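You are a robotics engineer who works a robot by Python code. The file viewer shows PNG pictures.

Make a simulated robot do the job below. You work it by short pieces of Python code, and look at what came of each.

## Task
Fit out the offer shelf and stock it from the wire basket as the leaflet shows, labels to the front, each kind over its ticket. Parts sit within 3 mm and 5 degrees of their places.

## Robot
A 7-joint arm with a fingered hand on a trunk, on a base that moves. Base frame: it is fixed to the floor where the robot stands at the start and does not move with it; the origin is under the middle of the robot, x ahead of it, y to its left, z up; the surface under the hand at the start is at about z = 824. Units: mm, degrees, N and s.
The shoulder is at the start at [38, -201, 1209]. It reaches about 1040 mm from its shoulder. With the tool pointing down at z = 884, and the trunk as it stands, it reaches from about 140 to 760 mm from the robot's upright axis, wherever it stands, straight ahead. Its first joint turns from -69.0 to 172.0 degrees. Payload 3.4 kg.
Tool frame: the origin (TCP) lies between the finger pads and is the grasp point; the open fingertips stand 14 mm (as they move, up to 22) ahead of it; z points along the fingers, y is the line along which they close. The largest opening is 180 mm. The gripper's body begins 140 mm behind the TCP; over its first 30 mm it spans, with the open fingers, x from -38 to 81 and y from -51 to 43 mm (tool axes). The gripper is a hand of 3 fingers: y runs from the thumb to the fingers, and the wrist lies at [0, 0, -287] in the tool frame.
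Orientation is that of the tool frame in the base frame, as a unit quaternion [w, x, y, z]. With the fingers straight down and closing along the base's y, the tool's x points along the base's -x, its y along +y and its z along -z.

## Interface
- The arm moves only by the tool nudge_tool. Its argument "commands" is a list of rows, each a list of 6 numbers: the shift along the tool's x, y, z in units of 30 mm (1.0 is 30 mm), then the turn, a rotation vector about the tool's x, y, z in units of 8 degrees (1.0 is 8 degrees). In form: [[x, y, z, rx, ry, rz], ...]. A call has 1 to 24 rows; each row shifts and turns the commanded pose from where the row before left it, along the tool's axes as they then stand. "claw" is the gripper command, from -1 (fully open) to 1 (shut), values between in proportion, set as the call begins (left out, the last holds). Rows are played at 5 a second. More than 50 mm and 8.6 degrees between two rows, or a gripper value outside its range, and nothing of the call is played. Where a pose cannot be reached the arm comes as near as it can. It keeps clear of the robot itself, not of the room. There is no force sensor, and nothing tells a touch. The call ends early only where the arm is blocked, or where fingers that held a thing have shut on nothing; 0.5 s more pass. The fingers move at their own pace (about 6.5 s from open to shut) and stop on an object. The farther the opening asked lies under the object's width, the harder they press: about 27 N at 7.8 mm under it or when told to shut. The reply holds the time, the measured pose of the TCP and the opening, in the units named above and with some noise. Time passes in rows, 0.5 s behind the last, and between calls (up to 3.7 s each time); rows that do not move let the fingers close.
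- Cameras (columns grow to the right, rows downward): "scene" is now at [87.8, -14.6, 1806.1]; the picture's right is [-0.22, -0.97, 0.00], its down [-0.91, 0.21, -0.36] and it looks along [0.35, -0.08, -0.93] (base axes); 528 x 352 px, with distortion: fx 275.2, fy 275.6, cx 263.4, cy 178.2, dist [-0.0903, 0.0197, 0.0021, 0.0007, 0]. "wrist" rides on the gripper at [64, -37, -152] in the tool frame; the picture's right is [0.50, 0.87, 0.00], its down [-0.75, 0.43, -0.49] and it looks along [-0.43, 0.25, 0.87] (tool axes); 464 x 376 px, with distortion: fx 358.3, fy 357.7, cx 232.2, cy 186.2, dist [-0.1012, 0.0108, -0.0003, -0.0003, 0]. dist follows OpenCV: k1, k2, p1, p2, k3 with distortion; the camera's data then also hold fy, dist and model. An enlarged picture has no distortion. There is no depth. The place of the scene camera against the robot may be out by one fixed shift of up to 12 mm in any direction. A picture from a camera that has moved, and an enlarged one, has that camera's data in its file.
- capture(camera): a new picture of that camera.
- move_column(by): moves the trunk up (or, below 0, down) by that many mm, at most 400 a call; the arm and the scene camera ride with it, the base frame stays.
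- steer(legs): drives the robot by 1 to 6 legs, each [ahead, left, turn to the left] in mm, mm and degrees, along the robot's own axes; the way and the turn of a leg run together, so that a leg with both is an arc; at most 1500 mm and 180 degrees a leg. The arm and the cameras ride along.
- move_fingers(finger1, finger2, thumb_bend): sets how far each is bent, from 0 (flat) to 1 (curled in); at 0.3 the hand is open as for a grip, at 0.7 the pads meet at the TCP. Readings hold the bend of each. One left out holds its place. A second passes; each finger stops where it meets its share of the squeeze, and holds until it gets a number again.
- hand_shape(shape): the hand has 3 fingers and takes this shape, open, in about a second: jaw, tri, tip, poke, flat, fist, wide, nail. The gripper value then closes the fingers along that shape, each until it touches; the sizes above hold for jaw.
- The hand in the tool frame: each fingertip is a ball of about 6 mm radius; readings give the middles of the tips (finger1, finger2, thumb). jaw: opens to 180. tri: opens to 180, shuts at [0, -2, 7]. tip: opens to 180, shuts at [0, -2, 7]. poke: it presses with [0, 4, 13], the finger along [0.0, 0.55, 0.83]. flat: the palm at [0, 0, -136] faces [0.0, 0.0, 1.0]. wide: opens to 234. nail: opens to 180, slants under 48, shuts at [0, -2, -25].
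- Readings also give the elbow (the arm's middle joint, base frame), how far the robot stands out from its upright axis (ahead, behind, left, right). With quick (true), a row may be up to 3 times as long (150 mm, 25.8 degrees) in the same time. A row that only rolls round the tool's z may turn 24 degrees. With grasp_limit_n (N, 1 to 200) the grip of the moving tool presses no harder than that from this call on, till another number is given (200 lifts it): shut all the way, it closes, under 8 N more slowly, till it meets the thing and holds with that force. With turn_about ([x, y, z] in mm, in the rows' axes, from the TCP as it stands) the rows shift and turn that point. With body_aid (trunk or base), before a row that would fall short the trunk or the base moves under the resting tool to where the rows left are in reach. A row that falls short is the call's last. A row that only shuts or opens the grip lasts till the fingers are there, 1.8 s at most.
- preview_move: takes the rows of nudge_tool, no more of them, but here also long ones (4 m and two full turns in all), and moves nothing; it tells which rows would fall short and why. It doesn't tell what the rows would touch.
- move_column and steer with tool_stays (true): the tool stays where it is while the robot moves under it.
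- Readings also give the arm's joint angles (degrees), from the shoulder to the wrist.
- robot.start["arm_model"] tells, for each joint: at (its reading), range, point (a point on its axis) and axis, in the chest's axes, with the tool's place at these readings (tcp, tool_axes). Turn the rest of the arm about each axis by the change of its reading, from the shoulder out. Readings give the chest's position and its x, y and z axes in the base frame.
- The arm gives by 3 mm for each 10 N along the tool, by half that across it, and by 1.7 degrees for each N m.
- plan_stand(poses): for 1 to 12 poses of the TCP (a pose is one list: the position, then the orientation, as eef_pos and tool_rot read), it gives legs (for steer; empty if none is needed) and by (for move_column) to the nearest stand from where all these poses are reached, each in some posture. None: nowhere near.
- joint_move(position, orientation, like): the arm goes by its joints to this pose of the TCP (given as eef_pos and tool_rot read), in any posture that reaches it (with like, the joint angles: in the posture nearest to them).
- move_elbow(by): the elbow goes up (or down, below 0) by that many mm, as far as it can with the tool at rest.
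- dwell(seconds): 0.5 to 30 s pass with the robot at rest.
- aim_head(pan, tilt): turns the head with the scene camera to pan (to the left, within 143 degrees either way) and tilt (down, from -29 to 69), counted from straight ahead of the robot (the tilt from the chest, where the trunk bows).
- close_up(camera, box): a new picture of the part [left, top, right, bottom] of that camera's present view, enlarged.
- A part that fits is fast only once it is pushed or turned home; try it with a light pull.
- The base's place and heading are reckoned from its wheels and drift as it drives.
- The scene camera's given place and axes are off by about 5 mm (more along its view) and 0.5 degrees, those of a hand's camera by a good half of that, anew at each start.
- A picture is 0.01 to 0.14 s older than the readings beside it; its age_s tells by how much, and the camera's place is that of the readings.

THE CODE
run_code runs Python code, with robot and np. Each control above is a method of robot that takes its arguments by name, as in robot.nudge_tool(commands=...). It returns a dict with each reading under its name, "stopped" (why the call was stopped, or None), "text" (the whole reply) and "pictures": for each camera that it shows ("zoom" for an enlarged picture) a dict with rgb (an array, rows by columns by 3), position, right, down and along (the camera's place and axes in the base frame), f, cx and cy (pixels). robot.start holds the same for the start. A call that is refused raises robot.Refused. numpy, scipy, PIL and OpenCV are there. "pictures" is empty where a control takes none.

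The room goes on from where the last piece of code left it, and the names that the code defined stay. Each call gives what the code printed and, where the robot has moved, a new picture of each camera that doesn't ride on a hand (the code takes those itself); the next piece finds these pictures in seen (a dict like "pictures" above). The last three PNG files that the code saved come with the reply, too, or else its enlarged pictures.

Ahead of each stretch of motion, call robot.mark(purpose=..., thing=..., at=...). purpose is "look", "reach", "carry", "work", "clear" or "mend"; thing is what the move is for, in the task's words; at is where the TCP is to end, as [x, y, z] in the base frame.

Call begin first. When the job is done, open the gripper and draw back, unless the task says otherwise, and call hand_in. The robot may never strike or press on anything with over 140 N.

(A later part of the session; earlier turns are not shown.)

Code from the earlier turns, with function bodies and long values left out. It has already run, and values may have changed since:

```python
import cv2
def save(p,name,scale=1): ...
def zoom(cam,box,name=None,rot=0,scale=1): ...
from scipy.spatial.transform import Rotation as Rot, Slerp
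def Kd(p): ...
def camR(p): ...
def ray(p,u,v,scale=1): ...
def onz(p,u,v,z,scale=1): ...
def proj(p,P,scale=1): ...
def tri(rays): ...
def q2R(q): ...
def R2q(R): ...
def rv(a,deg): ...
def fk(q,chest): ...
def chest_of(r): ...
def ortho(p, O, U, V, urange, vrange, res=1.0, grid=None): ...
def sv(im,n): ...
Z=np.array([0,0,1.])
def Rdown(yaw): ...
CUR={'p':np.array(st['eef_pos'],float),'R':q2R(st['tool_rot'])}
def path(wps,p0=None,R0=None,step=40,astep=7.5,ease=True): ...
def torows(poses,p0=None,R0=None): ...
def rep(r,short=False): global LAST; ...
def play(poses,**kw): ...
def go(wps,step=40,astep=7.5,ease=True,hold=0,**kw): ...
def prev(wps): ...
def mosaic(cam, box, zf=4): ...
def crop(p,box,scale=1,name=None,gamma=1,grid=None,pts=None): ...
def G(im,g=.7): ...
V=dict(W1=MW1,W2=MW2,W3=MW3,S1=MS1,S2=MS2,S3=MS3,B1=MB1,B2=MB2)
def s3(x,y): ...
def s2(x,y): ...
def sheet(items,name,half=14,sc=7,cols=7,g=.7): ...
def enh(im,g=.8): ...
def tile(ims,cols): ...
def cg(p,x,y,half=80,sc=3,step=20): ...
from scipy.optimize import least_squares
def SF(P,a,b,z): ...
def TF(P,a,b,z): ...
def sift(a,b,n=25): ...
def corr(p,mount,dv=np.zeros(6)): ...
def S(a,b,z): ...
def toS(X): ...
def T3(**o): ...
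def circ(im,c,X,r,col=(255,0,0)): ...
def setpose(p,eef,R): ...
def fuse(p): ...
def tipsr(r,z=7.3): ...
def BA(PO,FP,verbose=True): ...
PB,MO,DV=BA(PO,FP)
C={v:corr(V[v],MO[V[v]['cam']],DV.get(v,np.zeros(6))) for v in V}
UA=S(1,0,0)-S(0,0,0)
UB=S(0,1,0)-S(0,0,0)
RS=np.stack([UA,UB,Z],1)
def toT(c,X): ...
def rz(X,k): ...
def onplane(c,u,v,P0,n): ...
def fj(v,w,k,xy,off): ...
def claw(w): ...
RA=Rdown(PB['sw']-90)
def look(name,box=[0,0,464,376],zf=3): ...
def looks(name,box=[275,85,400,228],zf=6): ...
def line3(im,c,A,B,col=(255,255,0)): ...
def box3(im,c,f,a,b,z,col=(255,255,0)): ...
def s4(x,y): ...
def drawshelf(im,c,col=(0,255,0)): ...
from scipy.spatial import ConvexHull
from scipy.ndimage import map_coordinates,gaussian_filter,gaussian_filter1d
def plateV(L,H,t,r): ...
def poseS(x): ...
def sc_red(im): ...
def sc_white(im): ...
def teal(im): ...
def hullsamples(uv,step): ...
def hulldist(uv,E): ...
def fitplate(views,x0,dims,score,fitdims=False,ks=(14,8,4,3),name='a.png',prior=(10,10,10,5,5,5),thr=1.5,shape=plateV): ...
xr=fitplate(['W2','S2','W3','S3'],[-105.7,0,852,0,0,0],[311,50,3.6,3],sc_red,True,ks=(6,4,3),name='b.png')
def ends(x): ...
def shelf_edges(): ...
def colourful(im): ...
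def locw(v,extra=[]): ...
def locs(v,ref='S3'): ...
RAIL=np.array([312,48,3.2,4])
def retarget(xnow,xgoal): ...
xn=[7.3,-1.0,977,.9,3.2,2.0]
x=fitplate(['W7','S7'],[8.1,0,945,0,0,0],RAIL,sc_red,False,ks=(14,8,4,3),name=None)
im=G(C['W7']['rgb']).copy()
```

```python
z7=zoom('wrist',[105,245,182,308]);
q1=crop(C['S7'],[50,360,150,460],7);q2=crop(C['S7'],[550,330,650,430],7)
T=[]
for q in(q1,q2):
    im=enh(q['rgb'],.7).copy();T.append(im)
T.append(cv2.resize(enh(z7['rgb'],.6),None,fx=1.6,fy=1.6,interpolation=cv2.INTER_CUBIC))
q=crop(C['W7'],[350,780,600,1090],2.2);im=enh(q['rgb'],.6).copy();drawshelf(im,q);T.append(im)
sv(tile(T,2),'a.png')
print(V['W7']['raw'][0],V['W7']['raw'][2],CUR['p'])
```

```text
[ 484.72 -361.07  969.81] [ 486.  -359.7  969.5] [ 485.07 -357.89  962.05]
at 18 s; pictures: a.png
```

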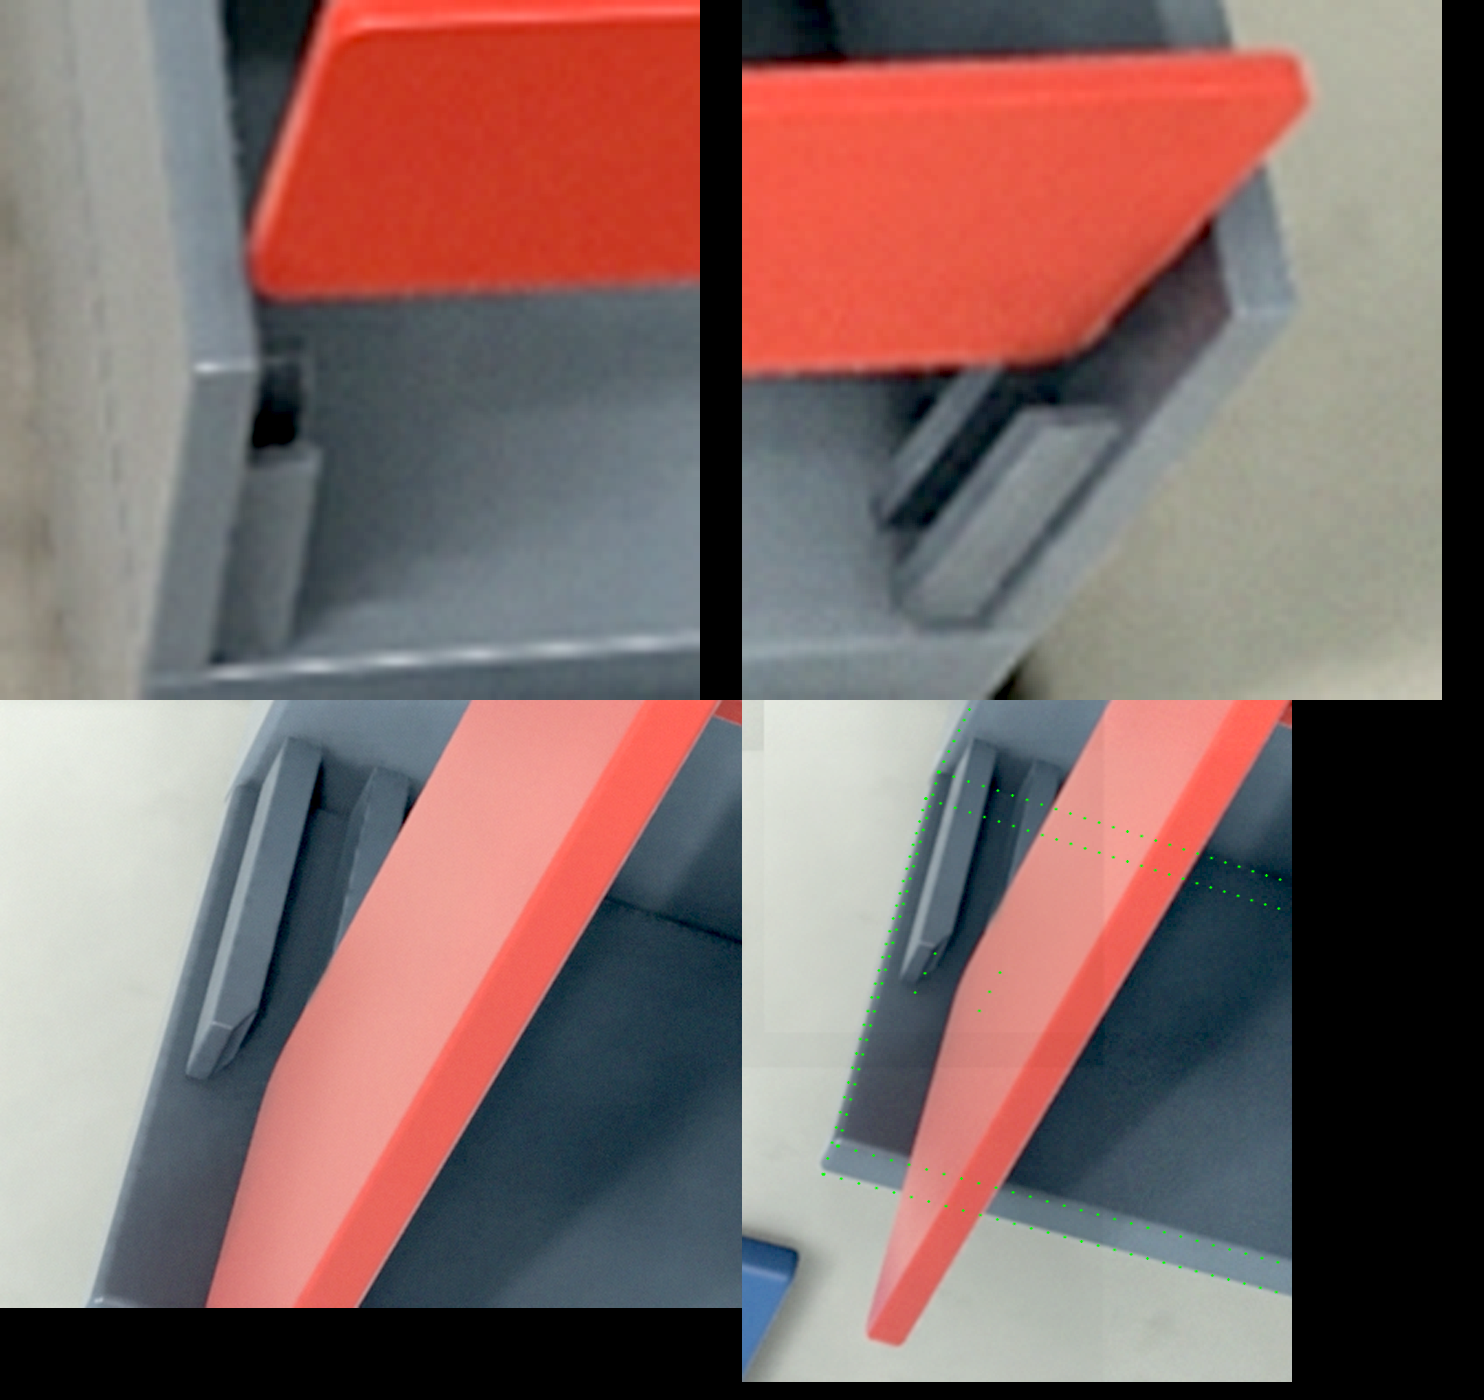

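```python
robot.mark(purpose='mend',thing='front rail of the offer shelf',at=list(S(8.5,-1,972)))
r=go([(CUR['p']+8*Z,None),(CUR['p']+10*Z-2.5*UB-.7*UA,None)],step=5,ease=False)
look('W8');looks('S8');locw('W8');locs('S8')
x=fitplate(['W8','S8'],[7,-1,957,4,-1,0.3],RAIL,sc_red,False,ks=(14,8,4,3),name='c.png');ends(x);print(toS(CUR['p']))
C['W8r']=corr(V['W8'],MO['wrist']);x2=fitplate(['W8r','S8'],x[:6],RAIL,sc_red,False,ks=(8,4,3),name=None);ends(x2)
im=G(C['W8r']['rgb']).copy();drawshelf(im,C['W8r']);sv(im,'a.png');crop(C['S8'],[0,200,776,600],2,'b.png',.7);
```

```text
t 18.9 pos [485.5, -361.9, 973.1] err [ 1.5  -1.65  1.05] aerr [ 0.18 -0.2  -0.18] w 5.5 stop None
   q [113.3, 74.2, -103.9, 125.9, 93.9, -90.1, 61.9] tips [[4.1, 3.9, 5.0], [-1.9, 4.2, 5.2], [-0.1, -7.0, 5.5]] elbow [168.1, -565.2, 1247.8] chest [20.9, -6.3, 1210.3]
loc W8 [-0.09  2.48 -1.56 -0.97 -0.39 -0.13] 311 eef [  8.77   0.61 971.7 ]
loc S8 10 shift px [1. 0.]
pose [  6.61   0.14 956.66   2.12  -0.87   0.43] dims [312.   48.    3.2   4. ] n [355, 344] med [0.44, 0.74]
end 1 bottom [  5.71 156.92 938.45] top [  4.99 155.13 986.41]
end -1 bottom [   8.23 -154.86  926.91] top [   7.51 -156.64  974.87]
[  8.19  -0.99 972.05]
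pose [  7.73  -0.37 954.86   1.85   0.05   0.27] dims [312.   48.    3.2   4. ] n [357, 343] med [0.24, 0.24]
end 1 bottom [  6.98 156.32 935.92] top [  7.03 154.77 983.89]
end -1 bottom [   8.44 -155.52  925.83] top [   8.48 -157.07  973.8 ]
at 19 s; pictures: scene, c.png, a.png, b.png
```

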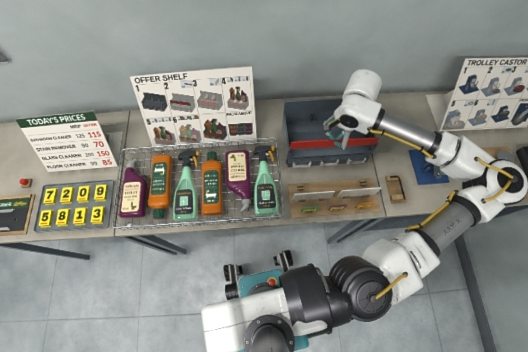

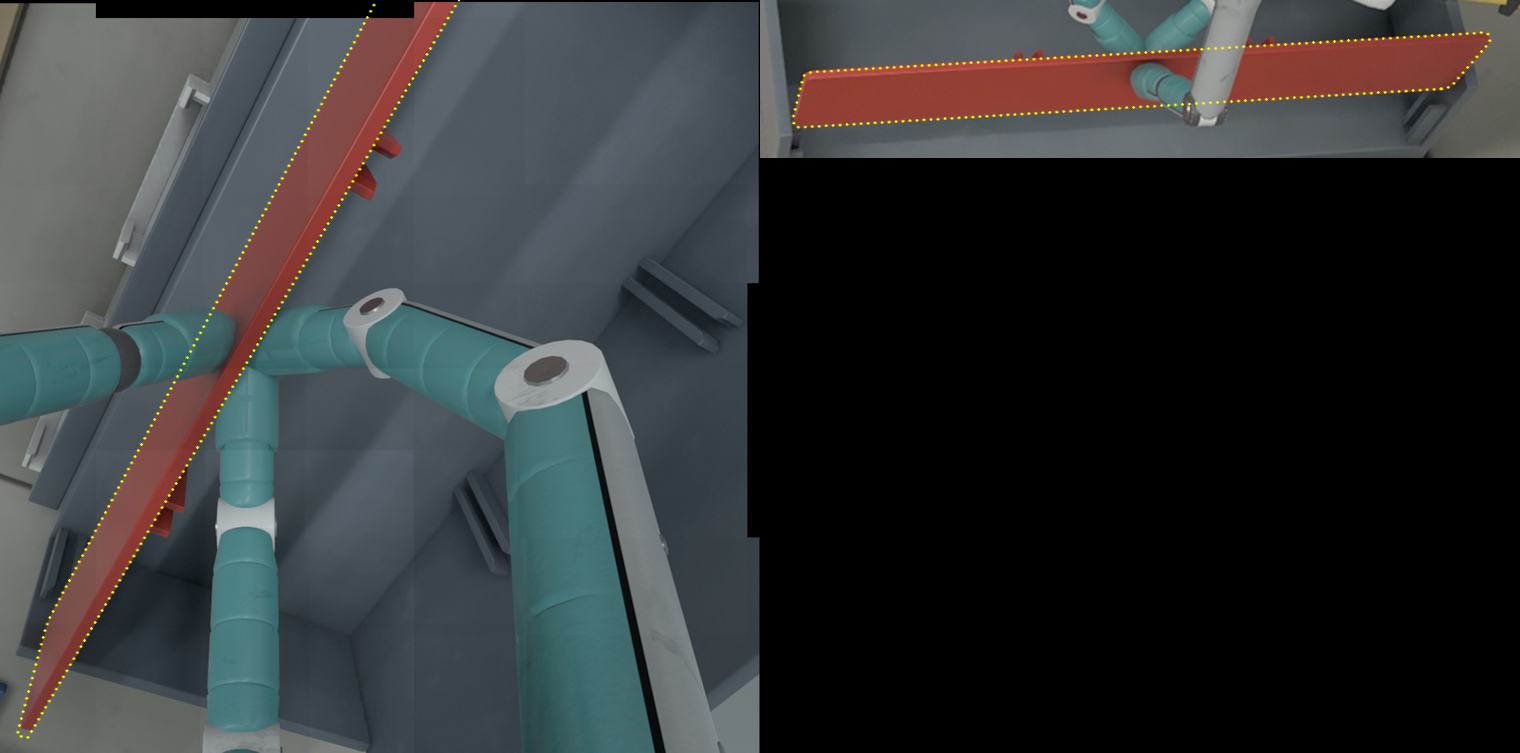

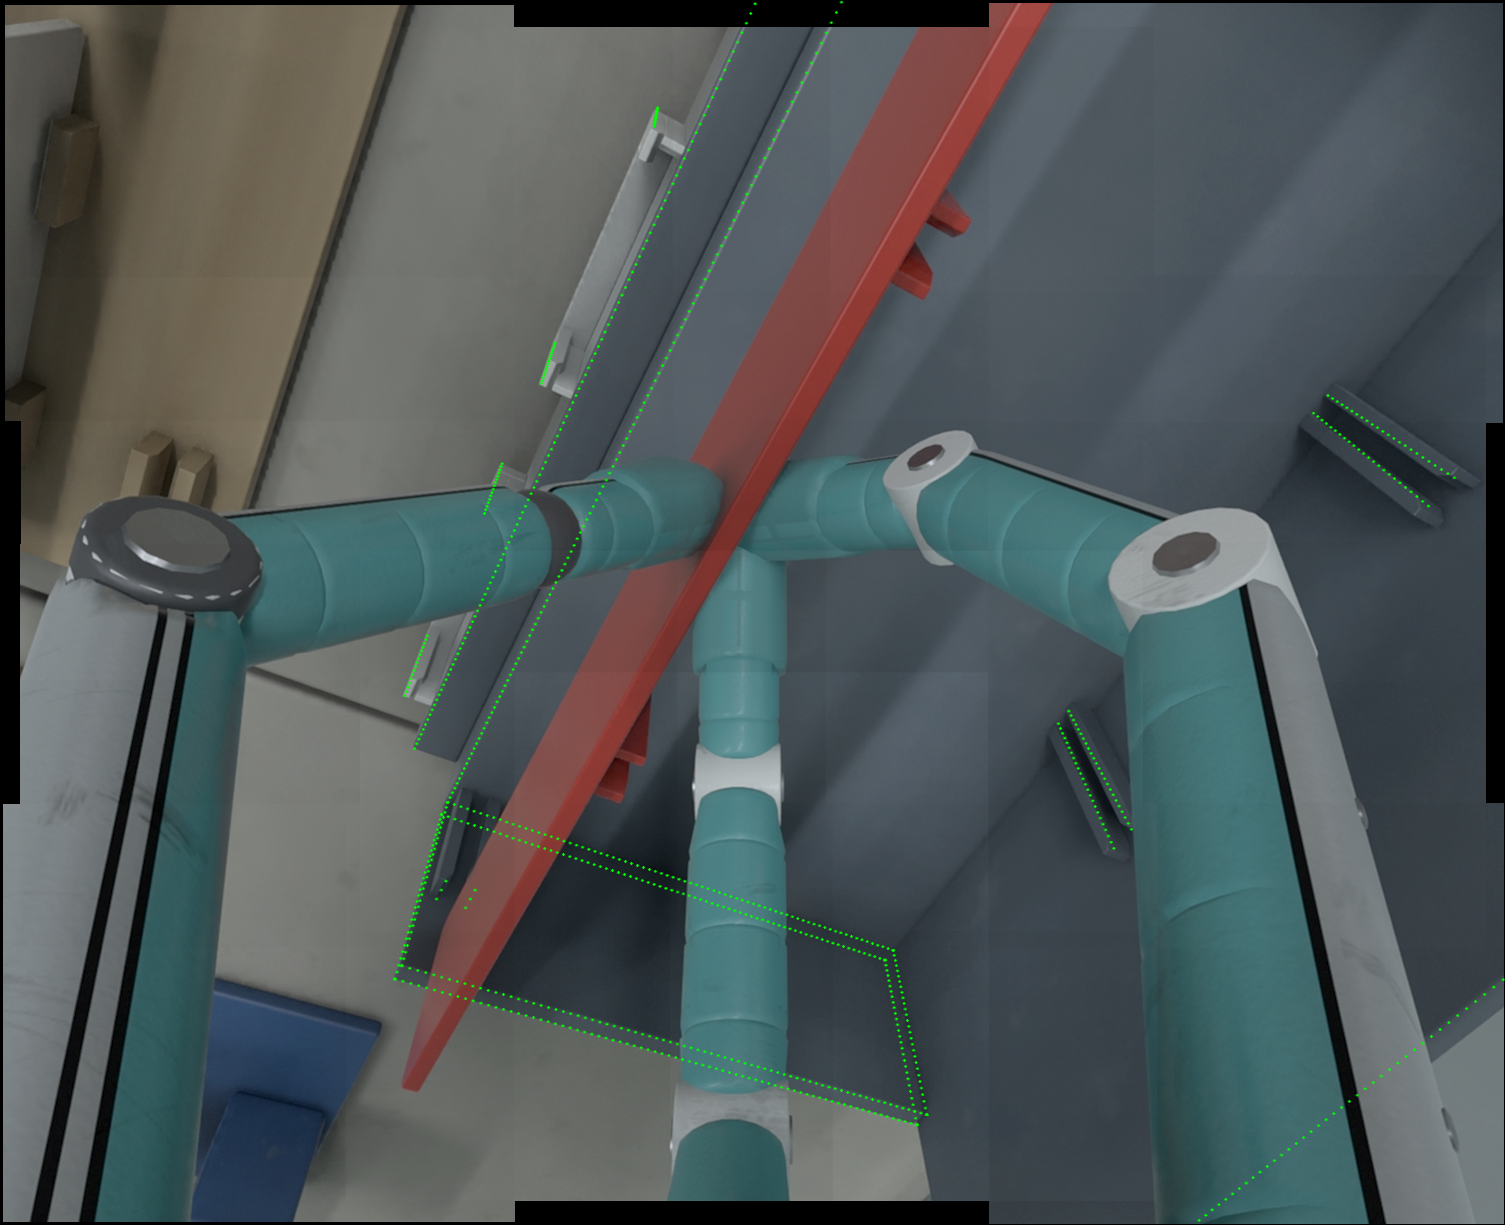

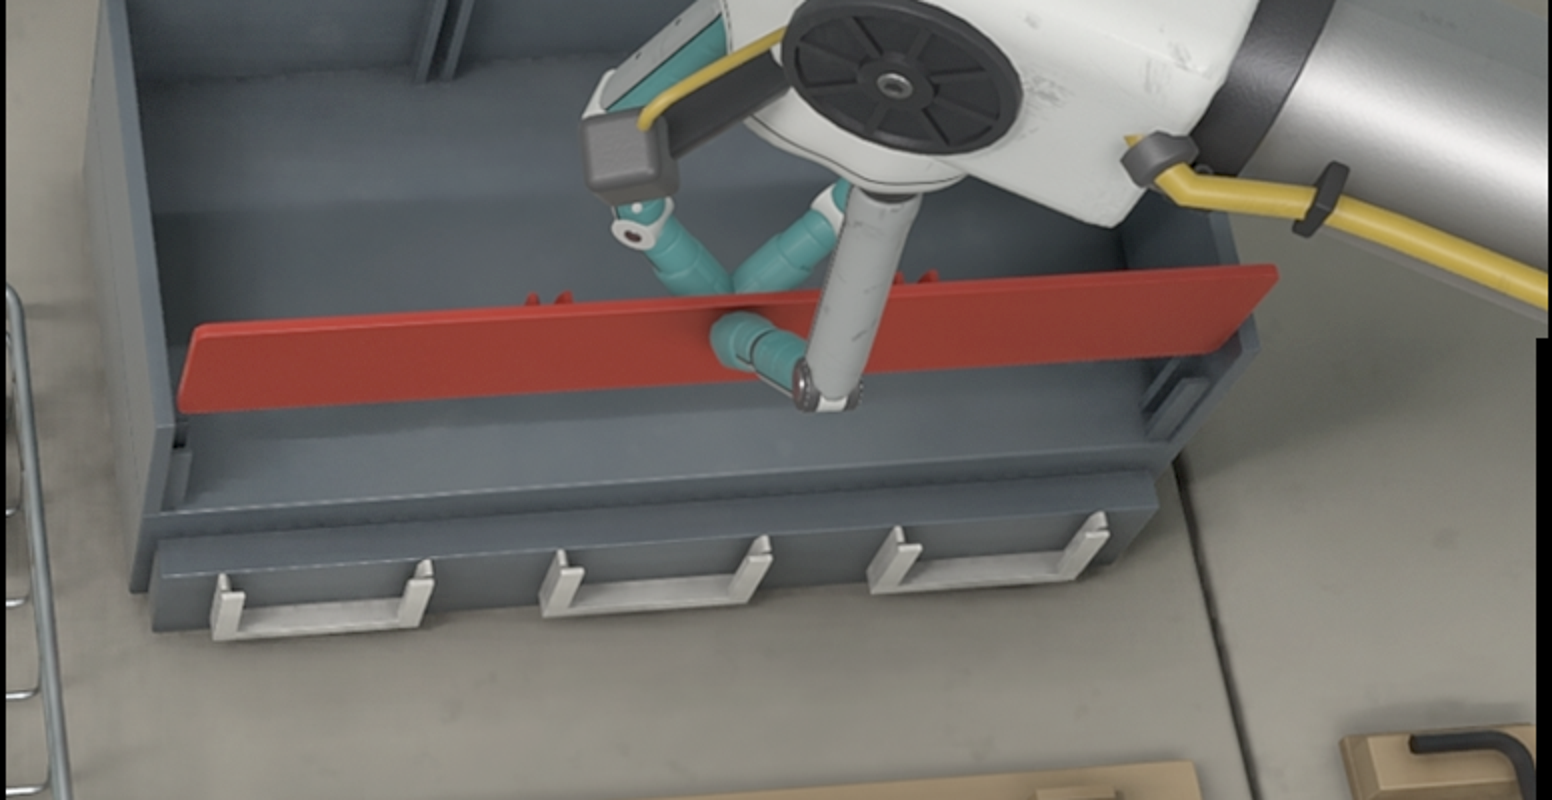

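```python
_se=shelf_edges
def shelf_edges(): return [e for e in _se() if not(e[0][2]==PB['Hb'] and e[1][2]==PB['Hb'])]
locw('W8');locw('W7');ends(fitplate(['W7','S7'],[7.5,1.5,953,4,-1,.3],RAIL,sc_red,False,ks=(8,4,3),name=None))
robot.mark(purpose='carry',thing='front rail of the offer shelf',at=list(S(8.5,-1,921)))
r=go([retarget(x2,[7.9,0,946,.2,0,0]),retarget(x2,[7.9,0,934,.2,0,0])],step=4,astep=1)
look('W9');looks('S9');locs('S9')
x=fitplate(['W9','S9'],[8,0,934,0,0,0],RAIL,sc_red,False,ks=(14,8,4,3),name=None);ends(x)
crop(C['S9'],[0,200,776,600],2,'b.png',.7);
```

```text
loc W8 [-0.01  2.62 -1.82 -1.06 -0.36 -0.15] 310 eef [  8.82   0.75 971.44]
loc W7 [ 0.61  2.54 -2.11 -1.09 -0.28 -0.19] 302 eef [  9.78   1.68 967.55]
pose [  7.54   1.53 953.86   4.03  -1.17   0.36] dims [312.   48.    3.2   4. ] n [349, 339] med [0.41, 0.77]
end 1 bottom [  6.8  158.83 940.89] top [  5.85 155.45 988.76]
end -1 bottom [   9.22 -152.39  918.95] top [   8.27 -155.77  966.82]
t 20.7 pos [485.5, -358.0, 952.6] err [1.22 1.42 1.4 ] aerr [ 0.31 -0.02  0.04] w 5.6 stop None
   q [111.1, 73.3, -105.0, 126.5, 91.0, -89.2, 63.3] tips [[5.1, 3.7, 4.8], [-1.9, 4.2, 5.2], [-0.1, -7.0, 5.5]] elbow [173.8, -561.1, 1246.3] chest [20.6, -4.8, 1209.7]
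loc S9 11 shift px [1.25 0.  ]
pose [  7.33   0.87 936.44  -4.55  -0.33   0.27] dims [312.   48.    3.2   4. ] n [373, 340] med [0.23, 0.26]
end 1 bottom [  6.83 154.47 900.15] top [  6.53 158.28 948.  ]
end -1 bottom [   8.13 -156.54  924.88] top [   7.84 -152.74  972.73]
at 21 s; pictures: scene, b.png
```

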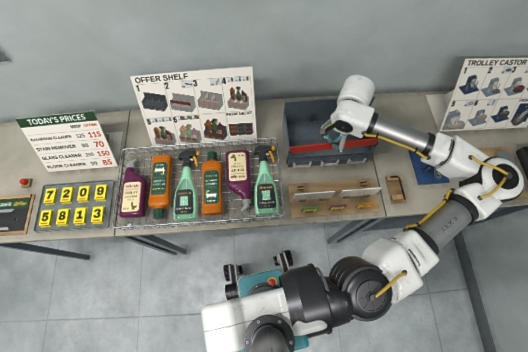

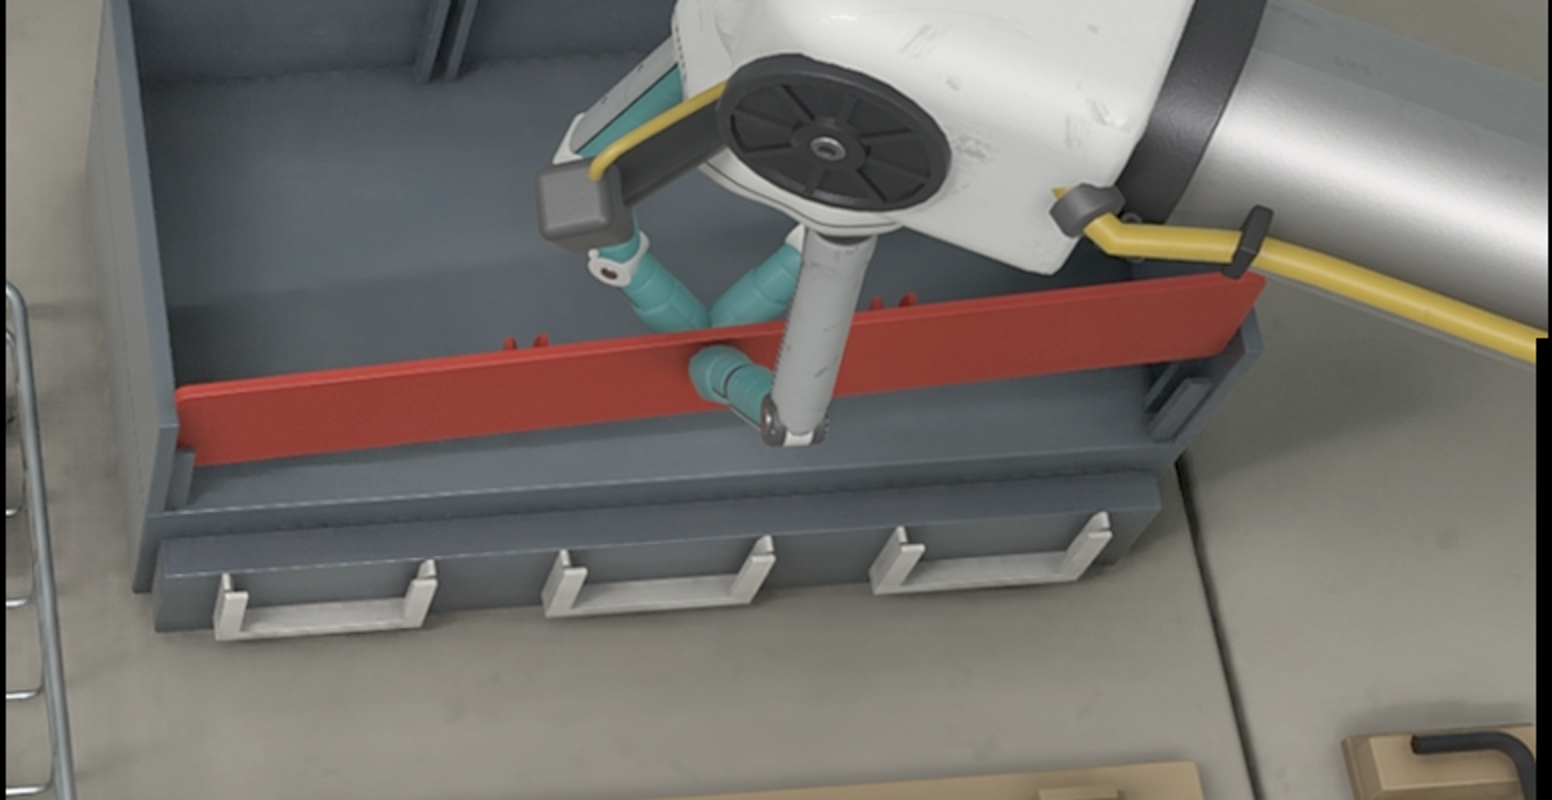

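```python
p=CUR['p'];R1=rv(UA,1.6)@CUR['R']
r=go([(p+2.0*UB+.2*UA+.5*Z,R1),(p+2.0*UB+.2*UA-15*Z,R1)],step=4,astep=1)
look('W10');looks('S10');locs('S10')
x=fitplate(['W10','S10'],[8,0,921,0,0,0],RAIL,sc_red,False,ks=(20,14,8,4,3),name=None);ends(x)
crop(C['S10'],[0,200,776,600],2,'b.png',.7);
```

```text
t 22.4 pos [485.9, -356.3, 951.9] err [ 1.12  1.17 15.7 ] aerr [-0.13 -0.62  0.09] w 6.9 stop None
   q [110.1, 74.0, -104.7, 126.1, 90.7, -87.6, 62.3] tips [[4.0, 3.9, 5.7], [-1.9, 4.2, 5.2], [-0.1, -5.7, 5.4]] elbow [169.0, -561.8, 1239.0] chest [15.5, -3.9, 1210.1]
loc S10 9 shift px [1. 0.]
pose [  8.04   0.24 935.33  -4.73   0.01   0.2 ] dims [312.   48.    3.2   4. ] n [380, 334] med [0.24, 0.24]
end 1 bottom [  7.49 153.73 898.54] top [  7.48 157.69 946.38]
end -1 bottom [   8.59 -157.21  924.28] top [   8.58 -153.25  972.12]
at 22 s; pictures: scene, b.png
```

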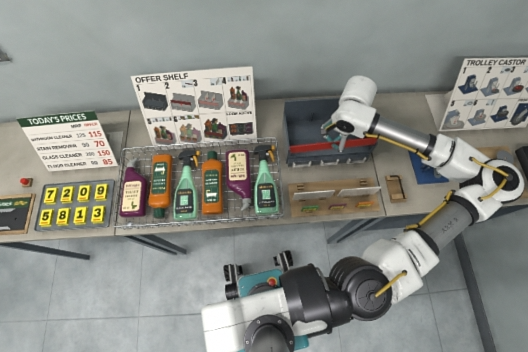

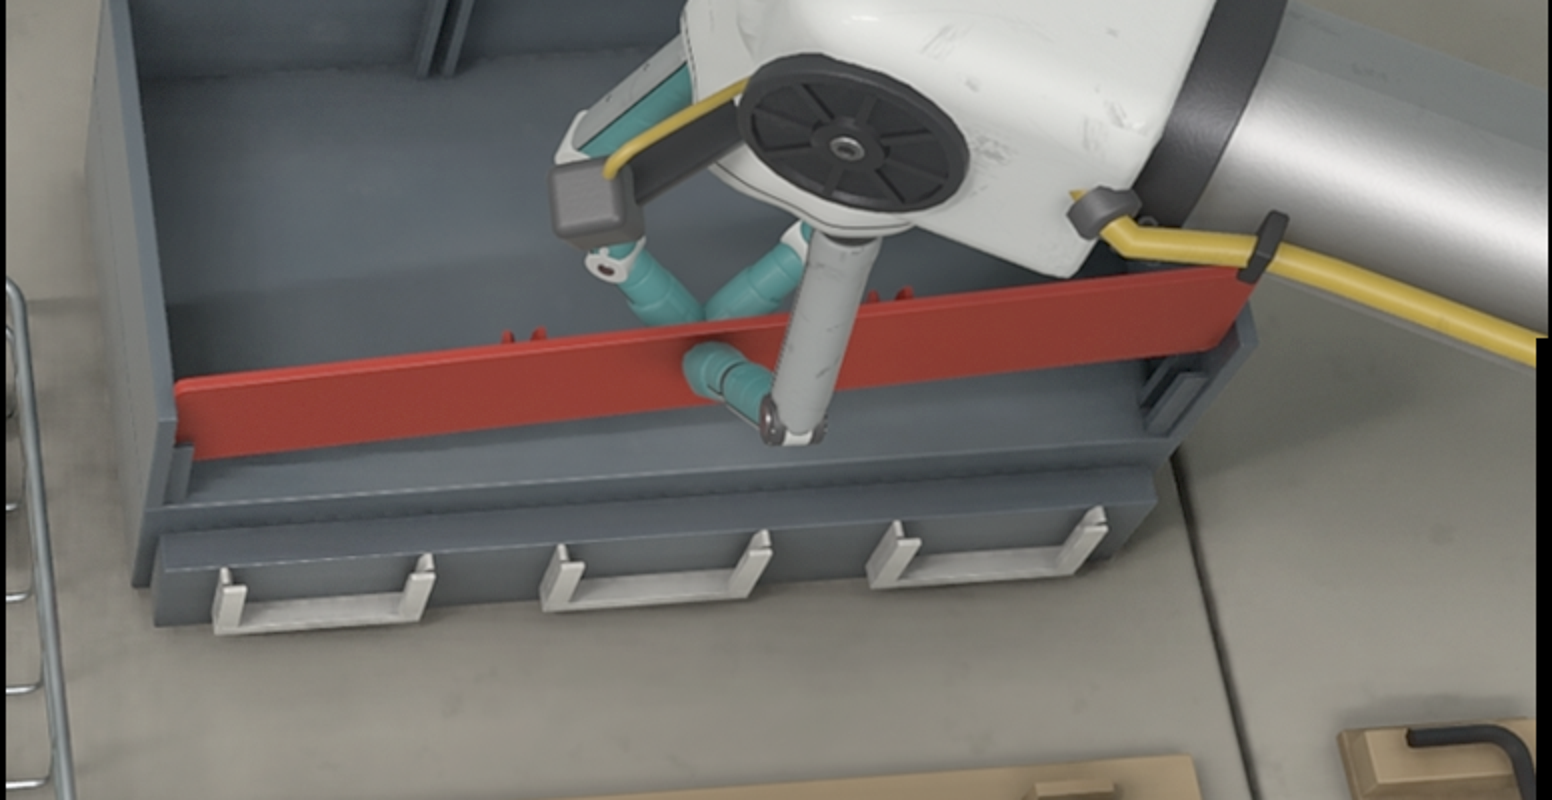

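```python
p=CUR['p']
robot.mark(purpose='mend',thing='front rail of the offer shelf',at=list(p+21*Z))
r=go([(p+21*Z,None)],step=6)
look('W11');looks('S11');locs('S11')
x=fitplate(['W11','S11'],[8,0,941,-2,0,0],RAIL,sc_red,False,ks=(20,14,8,4,3),name=None);ends(x);print(toS(CUR['p']),toS(C['W11']['eef']))
crop(C['S11'],[0,200,776,600],2,'b.png',.7);
```

```text
t 23.8 pos [484.8, -357.6, 953.7] err [ 0.02 -0.13 -3.5 ] aerr [0.11 0.17 0.08] w 6.2 stop None
   q [112.1, 73.9, -105.7, 126.4, 92.0, -88.2, 62.6] tips [[5.3, 3.7, 5.6], [-1.9, 4.2, 5.2], [-1.0, -7.9, 4.6]] elbow [167.7, -559.3, 1247.7] chest [21.8, -6.6, 1210.1]
loc S11 10 shift px [1.25 0.  ]
pose [  6.96   1.06 937.36  -4.36  -0.22   0.35] dims [312.   48.    3.2   4. ] n [373, 338] med [0.24, 0.26]
end 1 bottom [  6.16 154.79 901.57] top [  5.95 158.43 949.43]
end -1 bottom [   7.96 -156.3   925.29] top [   7.76 -152.66  973.15]
[  8.54   1.88 957.2 ] [  8.58   1.43 954.07]
at 24 s; pictures: scene, b.png
```

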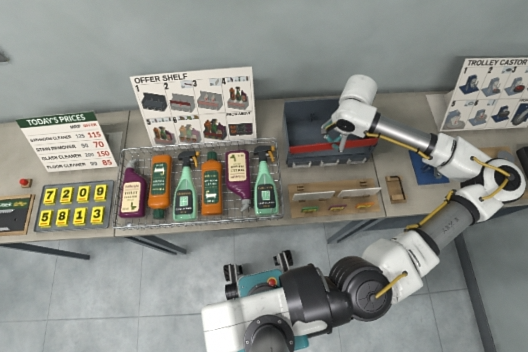

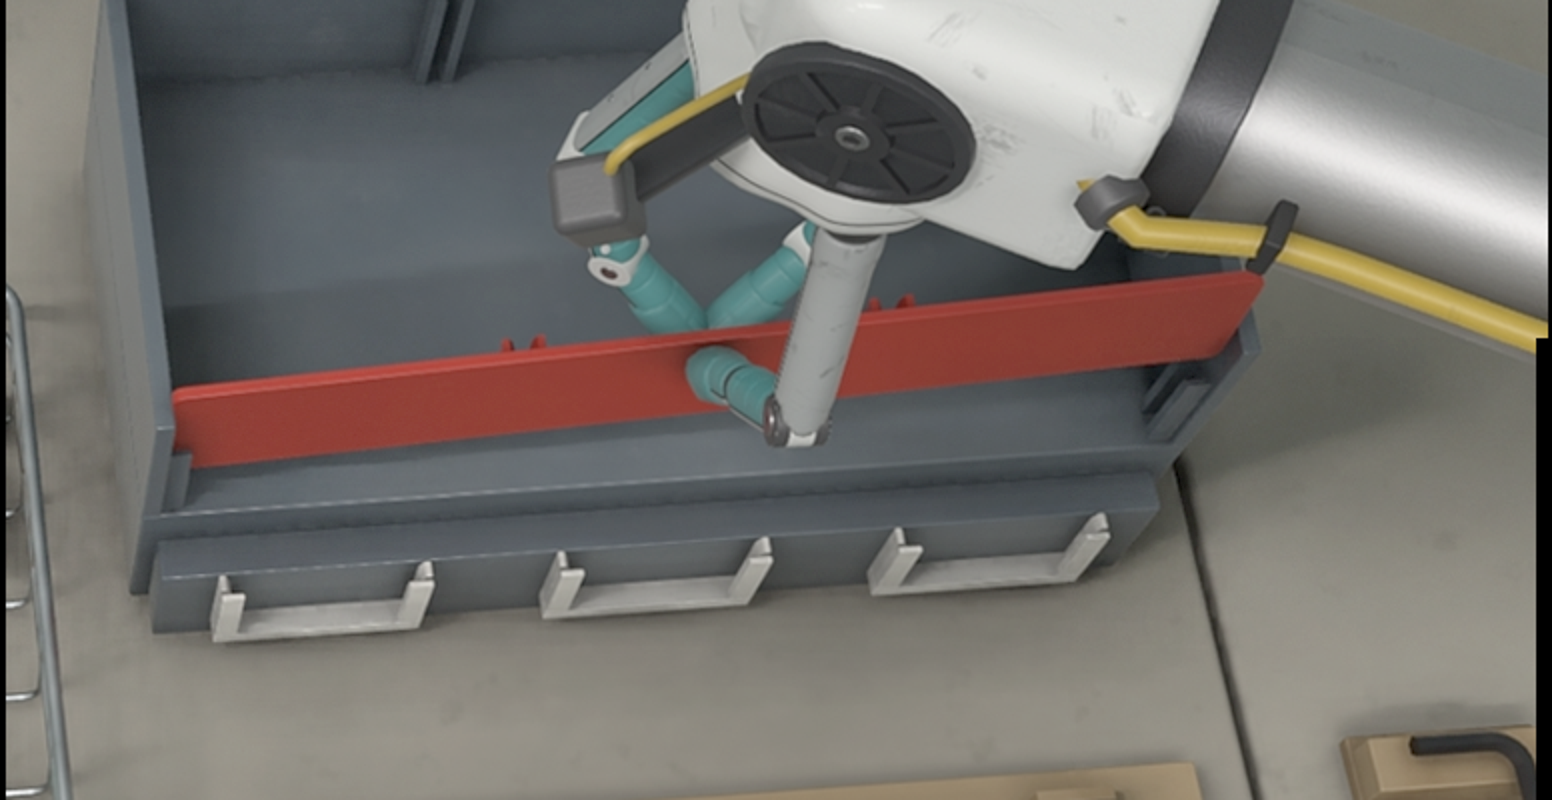

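```python
p=CUR['p']
r=go([(p+4*Z,None)],step=2,ease=False)
look('W12');looks('S12');locs('S12')
x=fitplate(['W12','S12'],[7.5,0.5,r['eef_pos'][2]-16.5,-2,0,0],RAIL,sc_red,False,ks=(20,14,8,4,3),name=None);ends(x);print(toS(CUR['p']),toS(C['W12']['eef']))
crop(C['S12'],[0,200,776,600],2,'b.png',.7);
```

```text
t 24.4 pos [486.3, -357.7, 955.9] err [ 1.52 -0.23 -5.3 ] aerr [0.11 0.17 0.08] w 5.8 stop None
   q [112.2, 73.9, -105.6, 126.5, 92.1, -88.4, 62.7] tips [[4.4, 3.2, 6.5], [-1.9, 4.2, 5.2], [-1.0, -7.9, 4.6]] elbow [169.7, -561.8, 1243.1] chest [21.9, -7.4, 1209.5]
loc S12 10 shift px [1.12 0.  ]
pose [  7.23   0.91 936.89  -4.59   0.02   0.25] dims [312.   48.    3.2   4. ] n [376, 341] med [0.24, 0.24]
end 1 bottom [  6.55 154.48 900.47] top [  6.54 158.33 948.32]
end -1 bottom [   7.92 -156.51  925.46] top [   7.92 -152.67  973.3 ]
[  8.54   1.88 961.2 ] [  8.97   1.22 955.64]
at 24 s; pictures: scene, b.png
```

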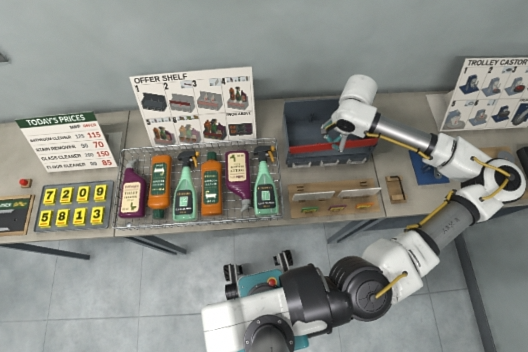

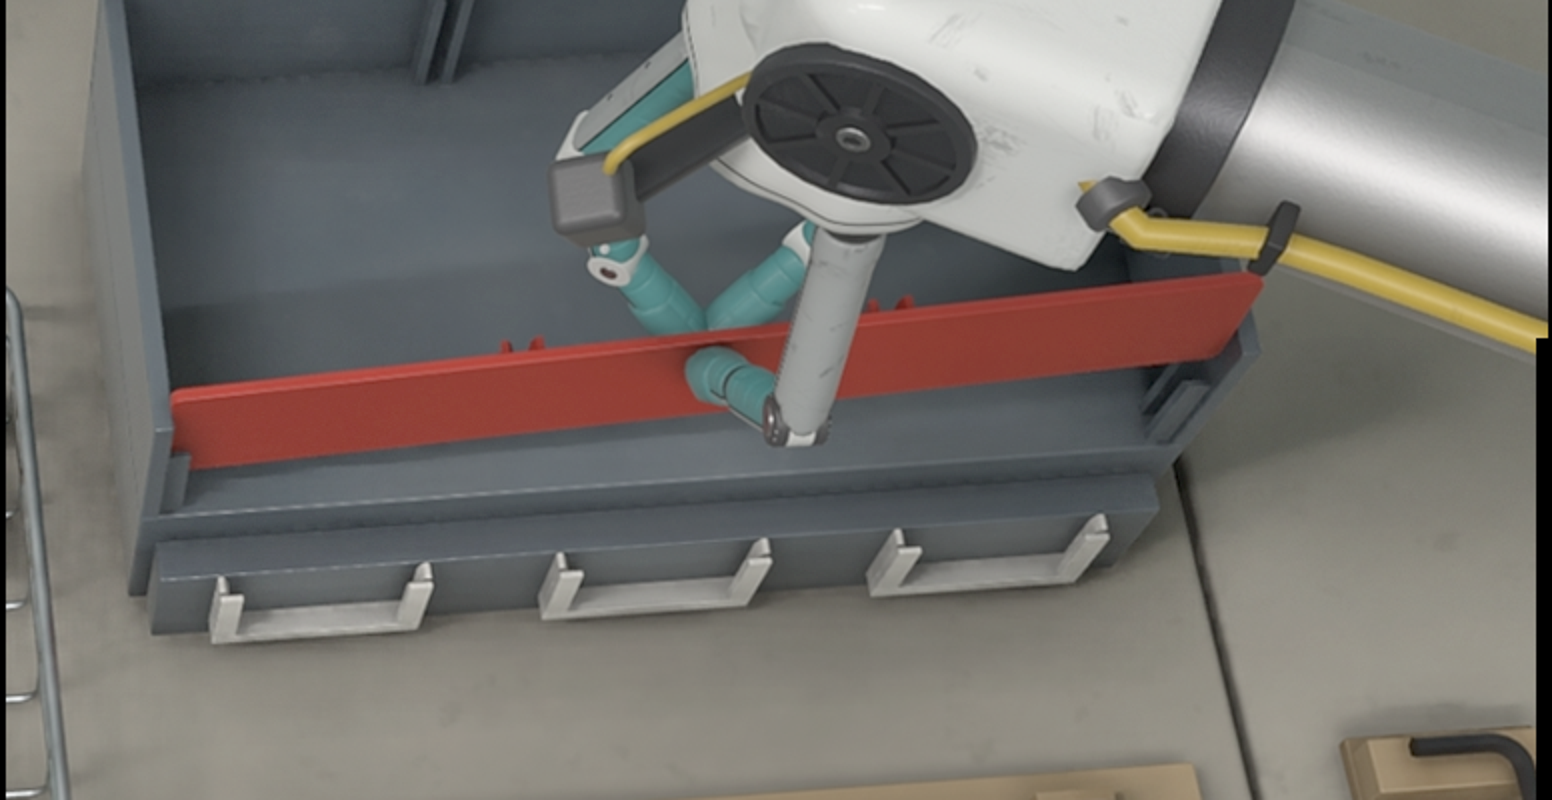

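```python
robot.mark(purpose='mend',thing='front rail of the offer shelf',at=list(S(9,-105,962)))
p=CUR['p'];RB=rv(UB,-3)@RA
r=go([(p-9*Z,None)],step=5,ease=False,hold=2,claw=claw(26))
r=go([(S(9,-4,972),None),(S(9,-30,990),RB),(S(9,-80,992),RB),(S(9,-103,982),RB),(S(9,-105,962),RB)],step=16)
look('W13');looks('S13');locs('S13')
x=fitplate(['W13','S13'],x[:6],RAIL,sc_red,False,ks=(14,8,4,3),name='a.png');ends(x);print(toS(CUR['p']),toS(C['W13']['eef']))
```

```text
t 25.7 pos [485.5, -357.4, 953.6] err [0.72 0.07 1.4 ] aerr [-0.07  0.03  0.08] w 25.8 stop None
   q [111.7, 73.9, -105.6, 126.3, 91.7, -88.0, 62.6] tips [[14.9, 9.2, 7.3], [-16.1, 9.9, 6.7], [-0.2, -18.9, 7.4]] elbow [170.7, -562.5, 1247.0] chest [20.1, -5.3, 1210.7]
t 28.3 pos [469.7, -464.4, 962.9] err [ 0.52 -1.2   0.9 ] aerr [ 0.06 -0.09 -0.04] w 25.8 stop None
   q [110.7, 84.1, -101.8, 119.6, 91.8, -91.6, 44.1] tips [[14.9, 9.2, 7.3], [-16.1, 9.9, 6.7], [-0.2, -18.9, 7.4]] elbow [106.9, -579.2, 1224.9] chest [20.3, -6.6, 1210.7]
loc S13 11 shift px [1.25 0.  ]
pose [  7.42   0.6  936.63  -4.46  -0.27   0.32] dims [312.   48.    3.2   4. ] n [283, 325] med [0.21, 0.24]
end 1 bottom [  6.74 154.26 900.56] top [  6.5  157.99 948.41]
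end -1 bottom [   8.35 -156.79  924.84] top [   8.11 -153.05  972.7 ]
[   9. -105.  962.] [  10.08 -106.07  963.54]
at 28 s; pictures: scene, a.png
```

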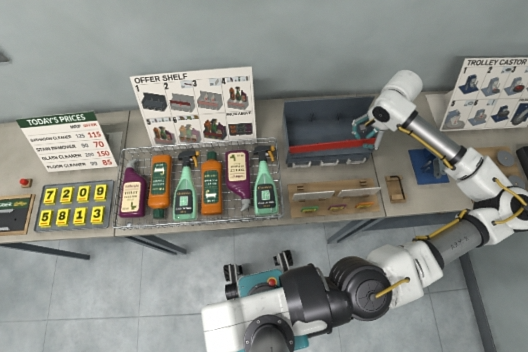

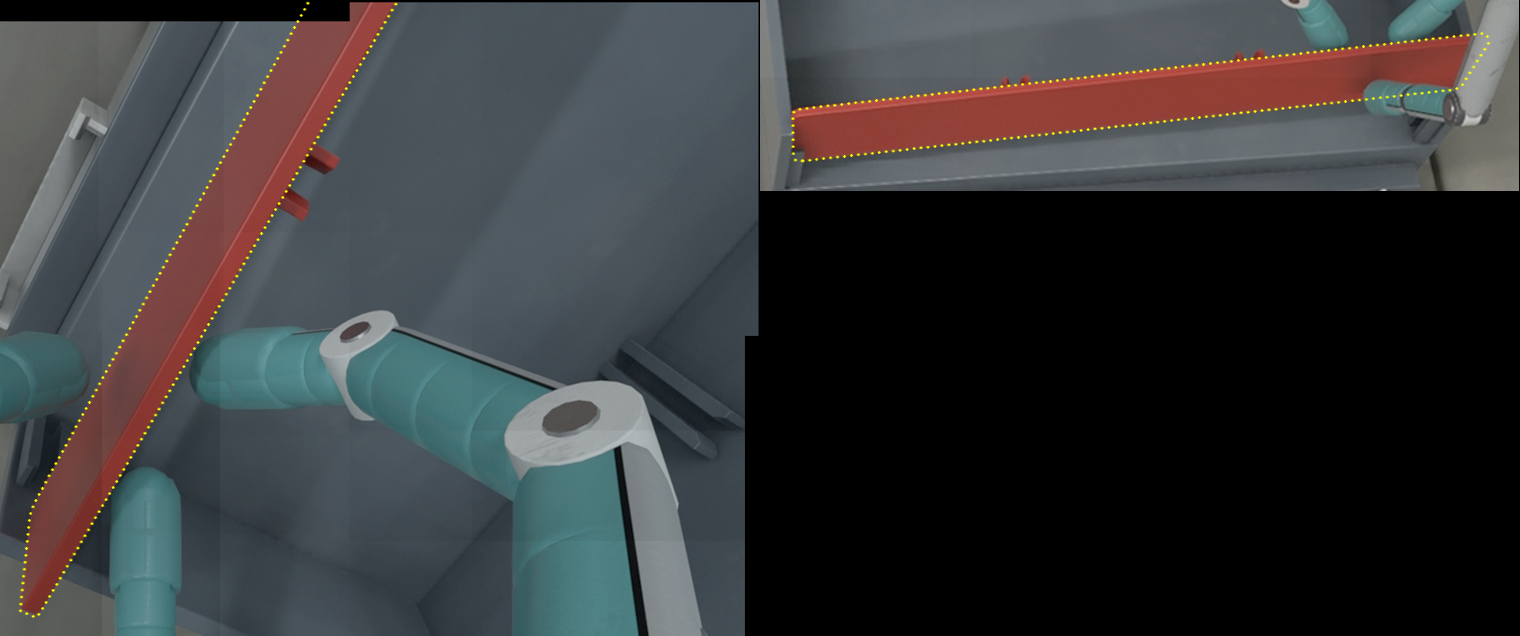

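```python
robot.mark(purpose='work',thing='front rail of the offer shelf',at=list(S(8.5,-105,921)))
r=go([(S(8.5,-105,962),RB)],hold=3,claw=1.0)
r=go([(S(8.5,-105,949),RB)],step=3)
look('W14');looks('S14');locs('S14')
x=fitplate(['W14','S14'],[7.5,0.5,x[2]+(r['eef_pos'][2]-963)*.7,-3.5,0,0],RAIL,sc_red,False,ks=(24,14,8,4,3),name='a.png');ends(x);print(toS(CUR['p']),toS(C['W14']['eef']))
```

```text
t 30.8 pos [469.8, -463.7, 962.1] err [ 1.12 -0.57  0.1 ] aerr [ 0.22 -0.11 -0.04] w 4.0 stop None
   q [110.7, 84.3, -101.8, 119.9, 91.8, -91.6, 44.2] tips [[2.9, 4.1, 6.2], [-3.2, 4.6, 7.4], [0.3, -5.6, 5.7]] elbow [103.6, -582.5, 1223.6] chest [20.5, -6.9, 1210.7]
t 32.3 pos [469.7, -464.5, 960.3] err [ 1.02 -1.37 11.3 ] aerr [ 0.02 -0.58 -0.04] w 4.8 stop None
   q [110.0, 84.3, -101.8, 119.7, 91.1, -90.9, 44.1] tips [[2.9, 4.1, 6.2], [-3.2, 4.6, 7.4], [0.9, -5.9, 4.2]] elbow [105.3, -580.3, 1226.5] chest [18.5, -4.6, 1210.9]
loc S14 11 shift px [1. 0.]
pose [  8.46   0.04 934.54  -4.56  -0.27   0.16] dims [312.   48.    3.2   4. ] n [240, 327] med [0.24, 0.24]
end 1 bottom [  8.19 153.63 898.21] top [  7.96 157.45 946.06]
end -1 bottom [   8.96 -157.38  923.02] top [   8.73 -153.56  970.87]
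[   8.5 -105.   949. ] [   9.47 -105.87  960.47]
at 32 s; pictures: scene, a.png
```

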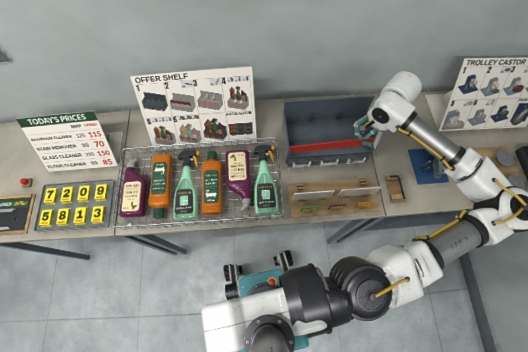

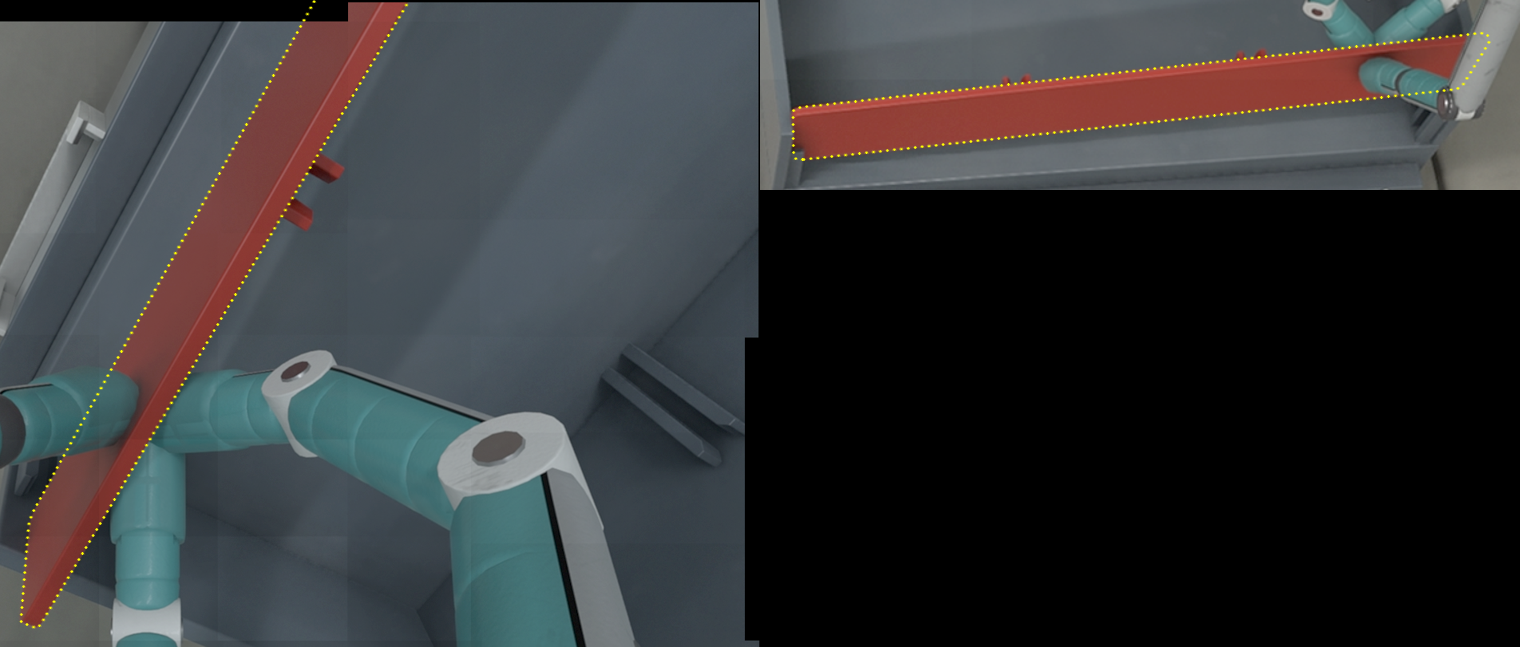

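```python
T=[]
for v in('W13','W14','W10','W7'):
    u=proj(C[v],S(8,-156,920))[0].astype(int);h=110 if v in('W13','W14') else 90
    q=crop(C[v],[u[0]-h,u[1]-h,u[0]+h,u[1]+h],360/h);im=enh(q['rgb'],.6).copy()
    for z in(916,924): line3(im,q,S(0,-157.8,z),S(20,-157.8,z))
    line3(im,q,S(8.1,-157.8,880),S(8.1,-157.8,939),(0,255,0));T.append(im)
sv(tile(T,2),'a.png')
T=[]
for v in('S13','S14'):
    u=proj(C[v],S(8,156,920))[0].astype(int);h=40
    q=crop(C[v],[u[0]-h,u[1]-h,u[0]+h,u[1]+h],360/h);im=enh(q['rgb'],.6).copy();T.append(im)
for v in('S12','S10'):
    u=proj(C[v],S(8,-156,920))[0].astype(int);h=40
    q=crop(C[v],[u[0]-h,u[1]-h,u[0]+h,u[1]+h],360/h);im=enh(q['rgb'],.6).copy();T.append(im)
sv(tile(T,2),'b.png')
```

```text
at 32 s; pictures: a.png, b.png
```

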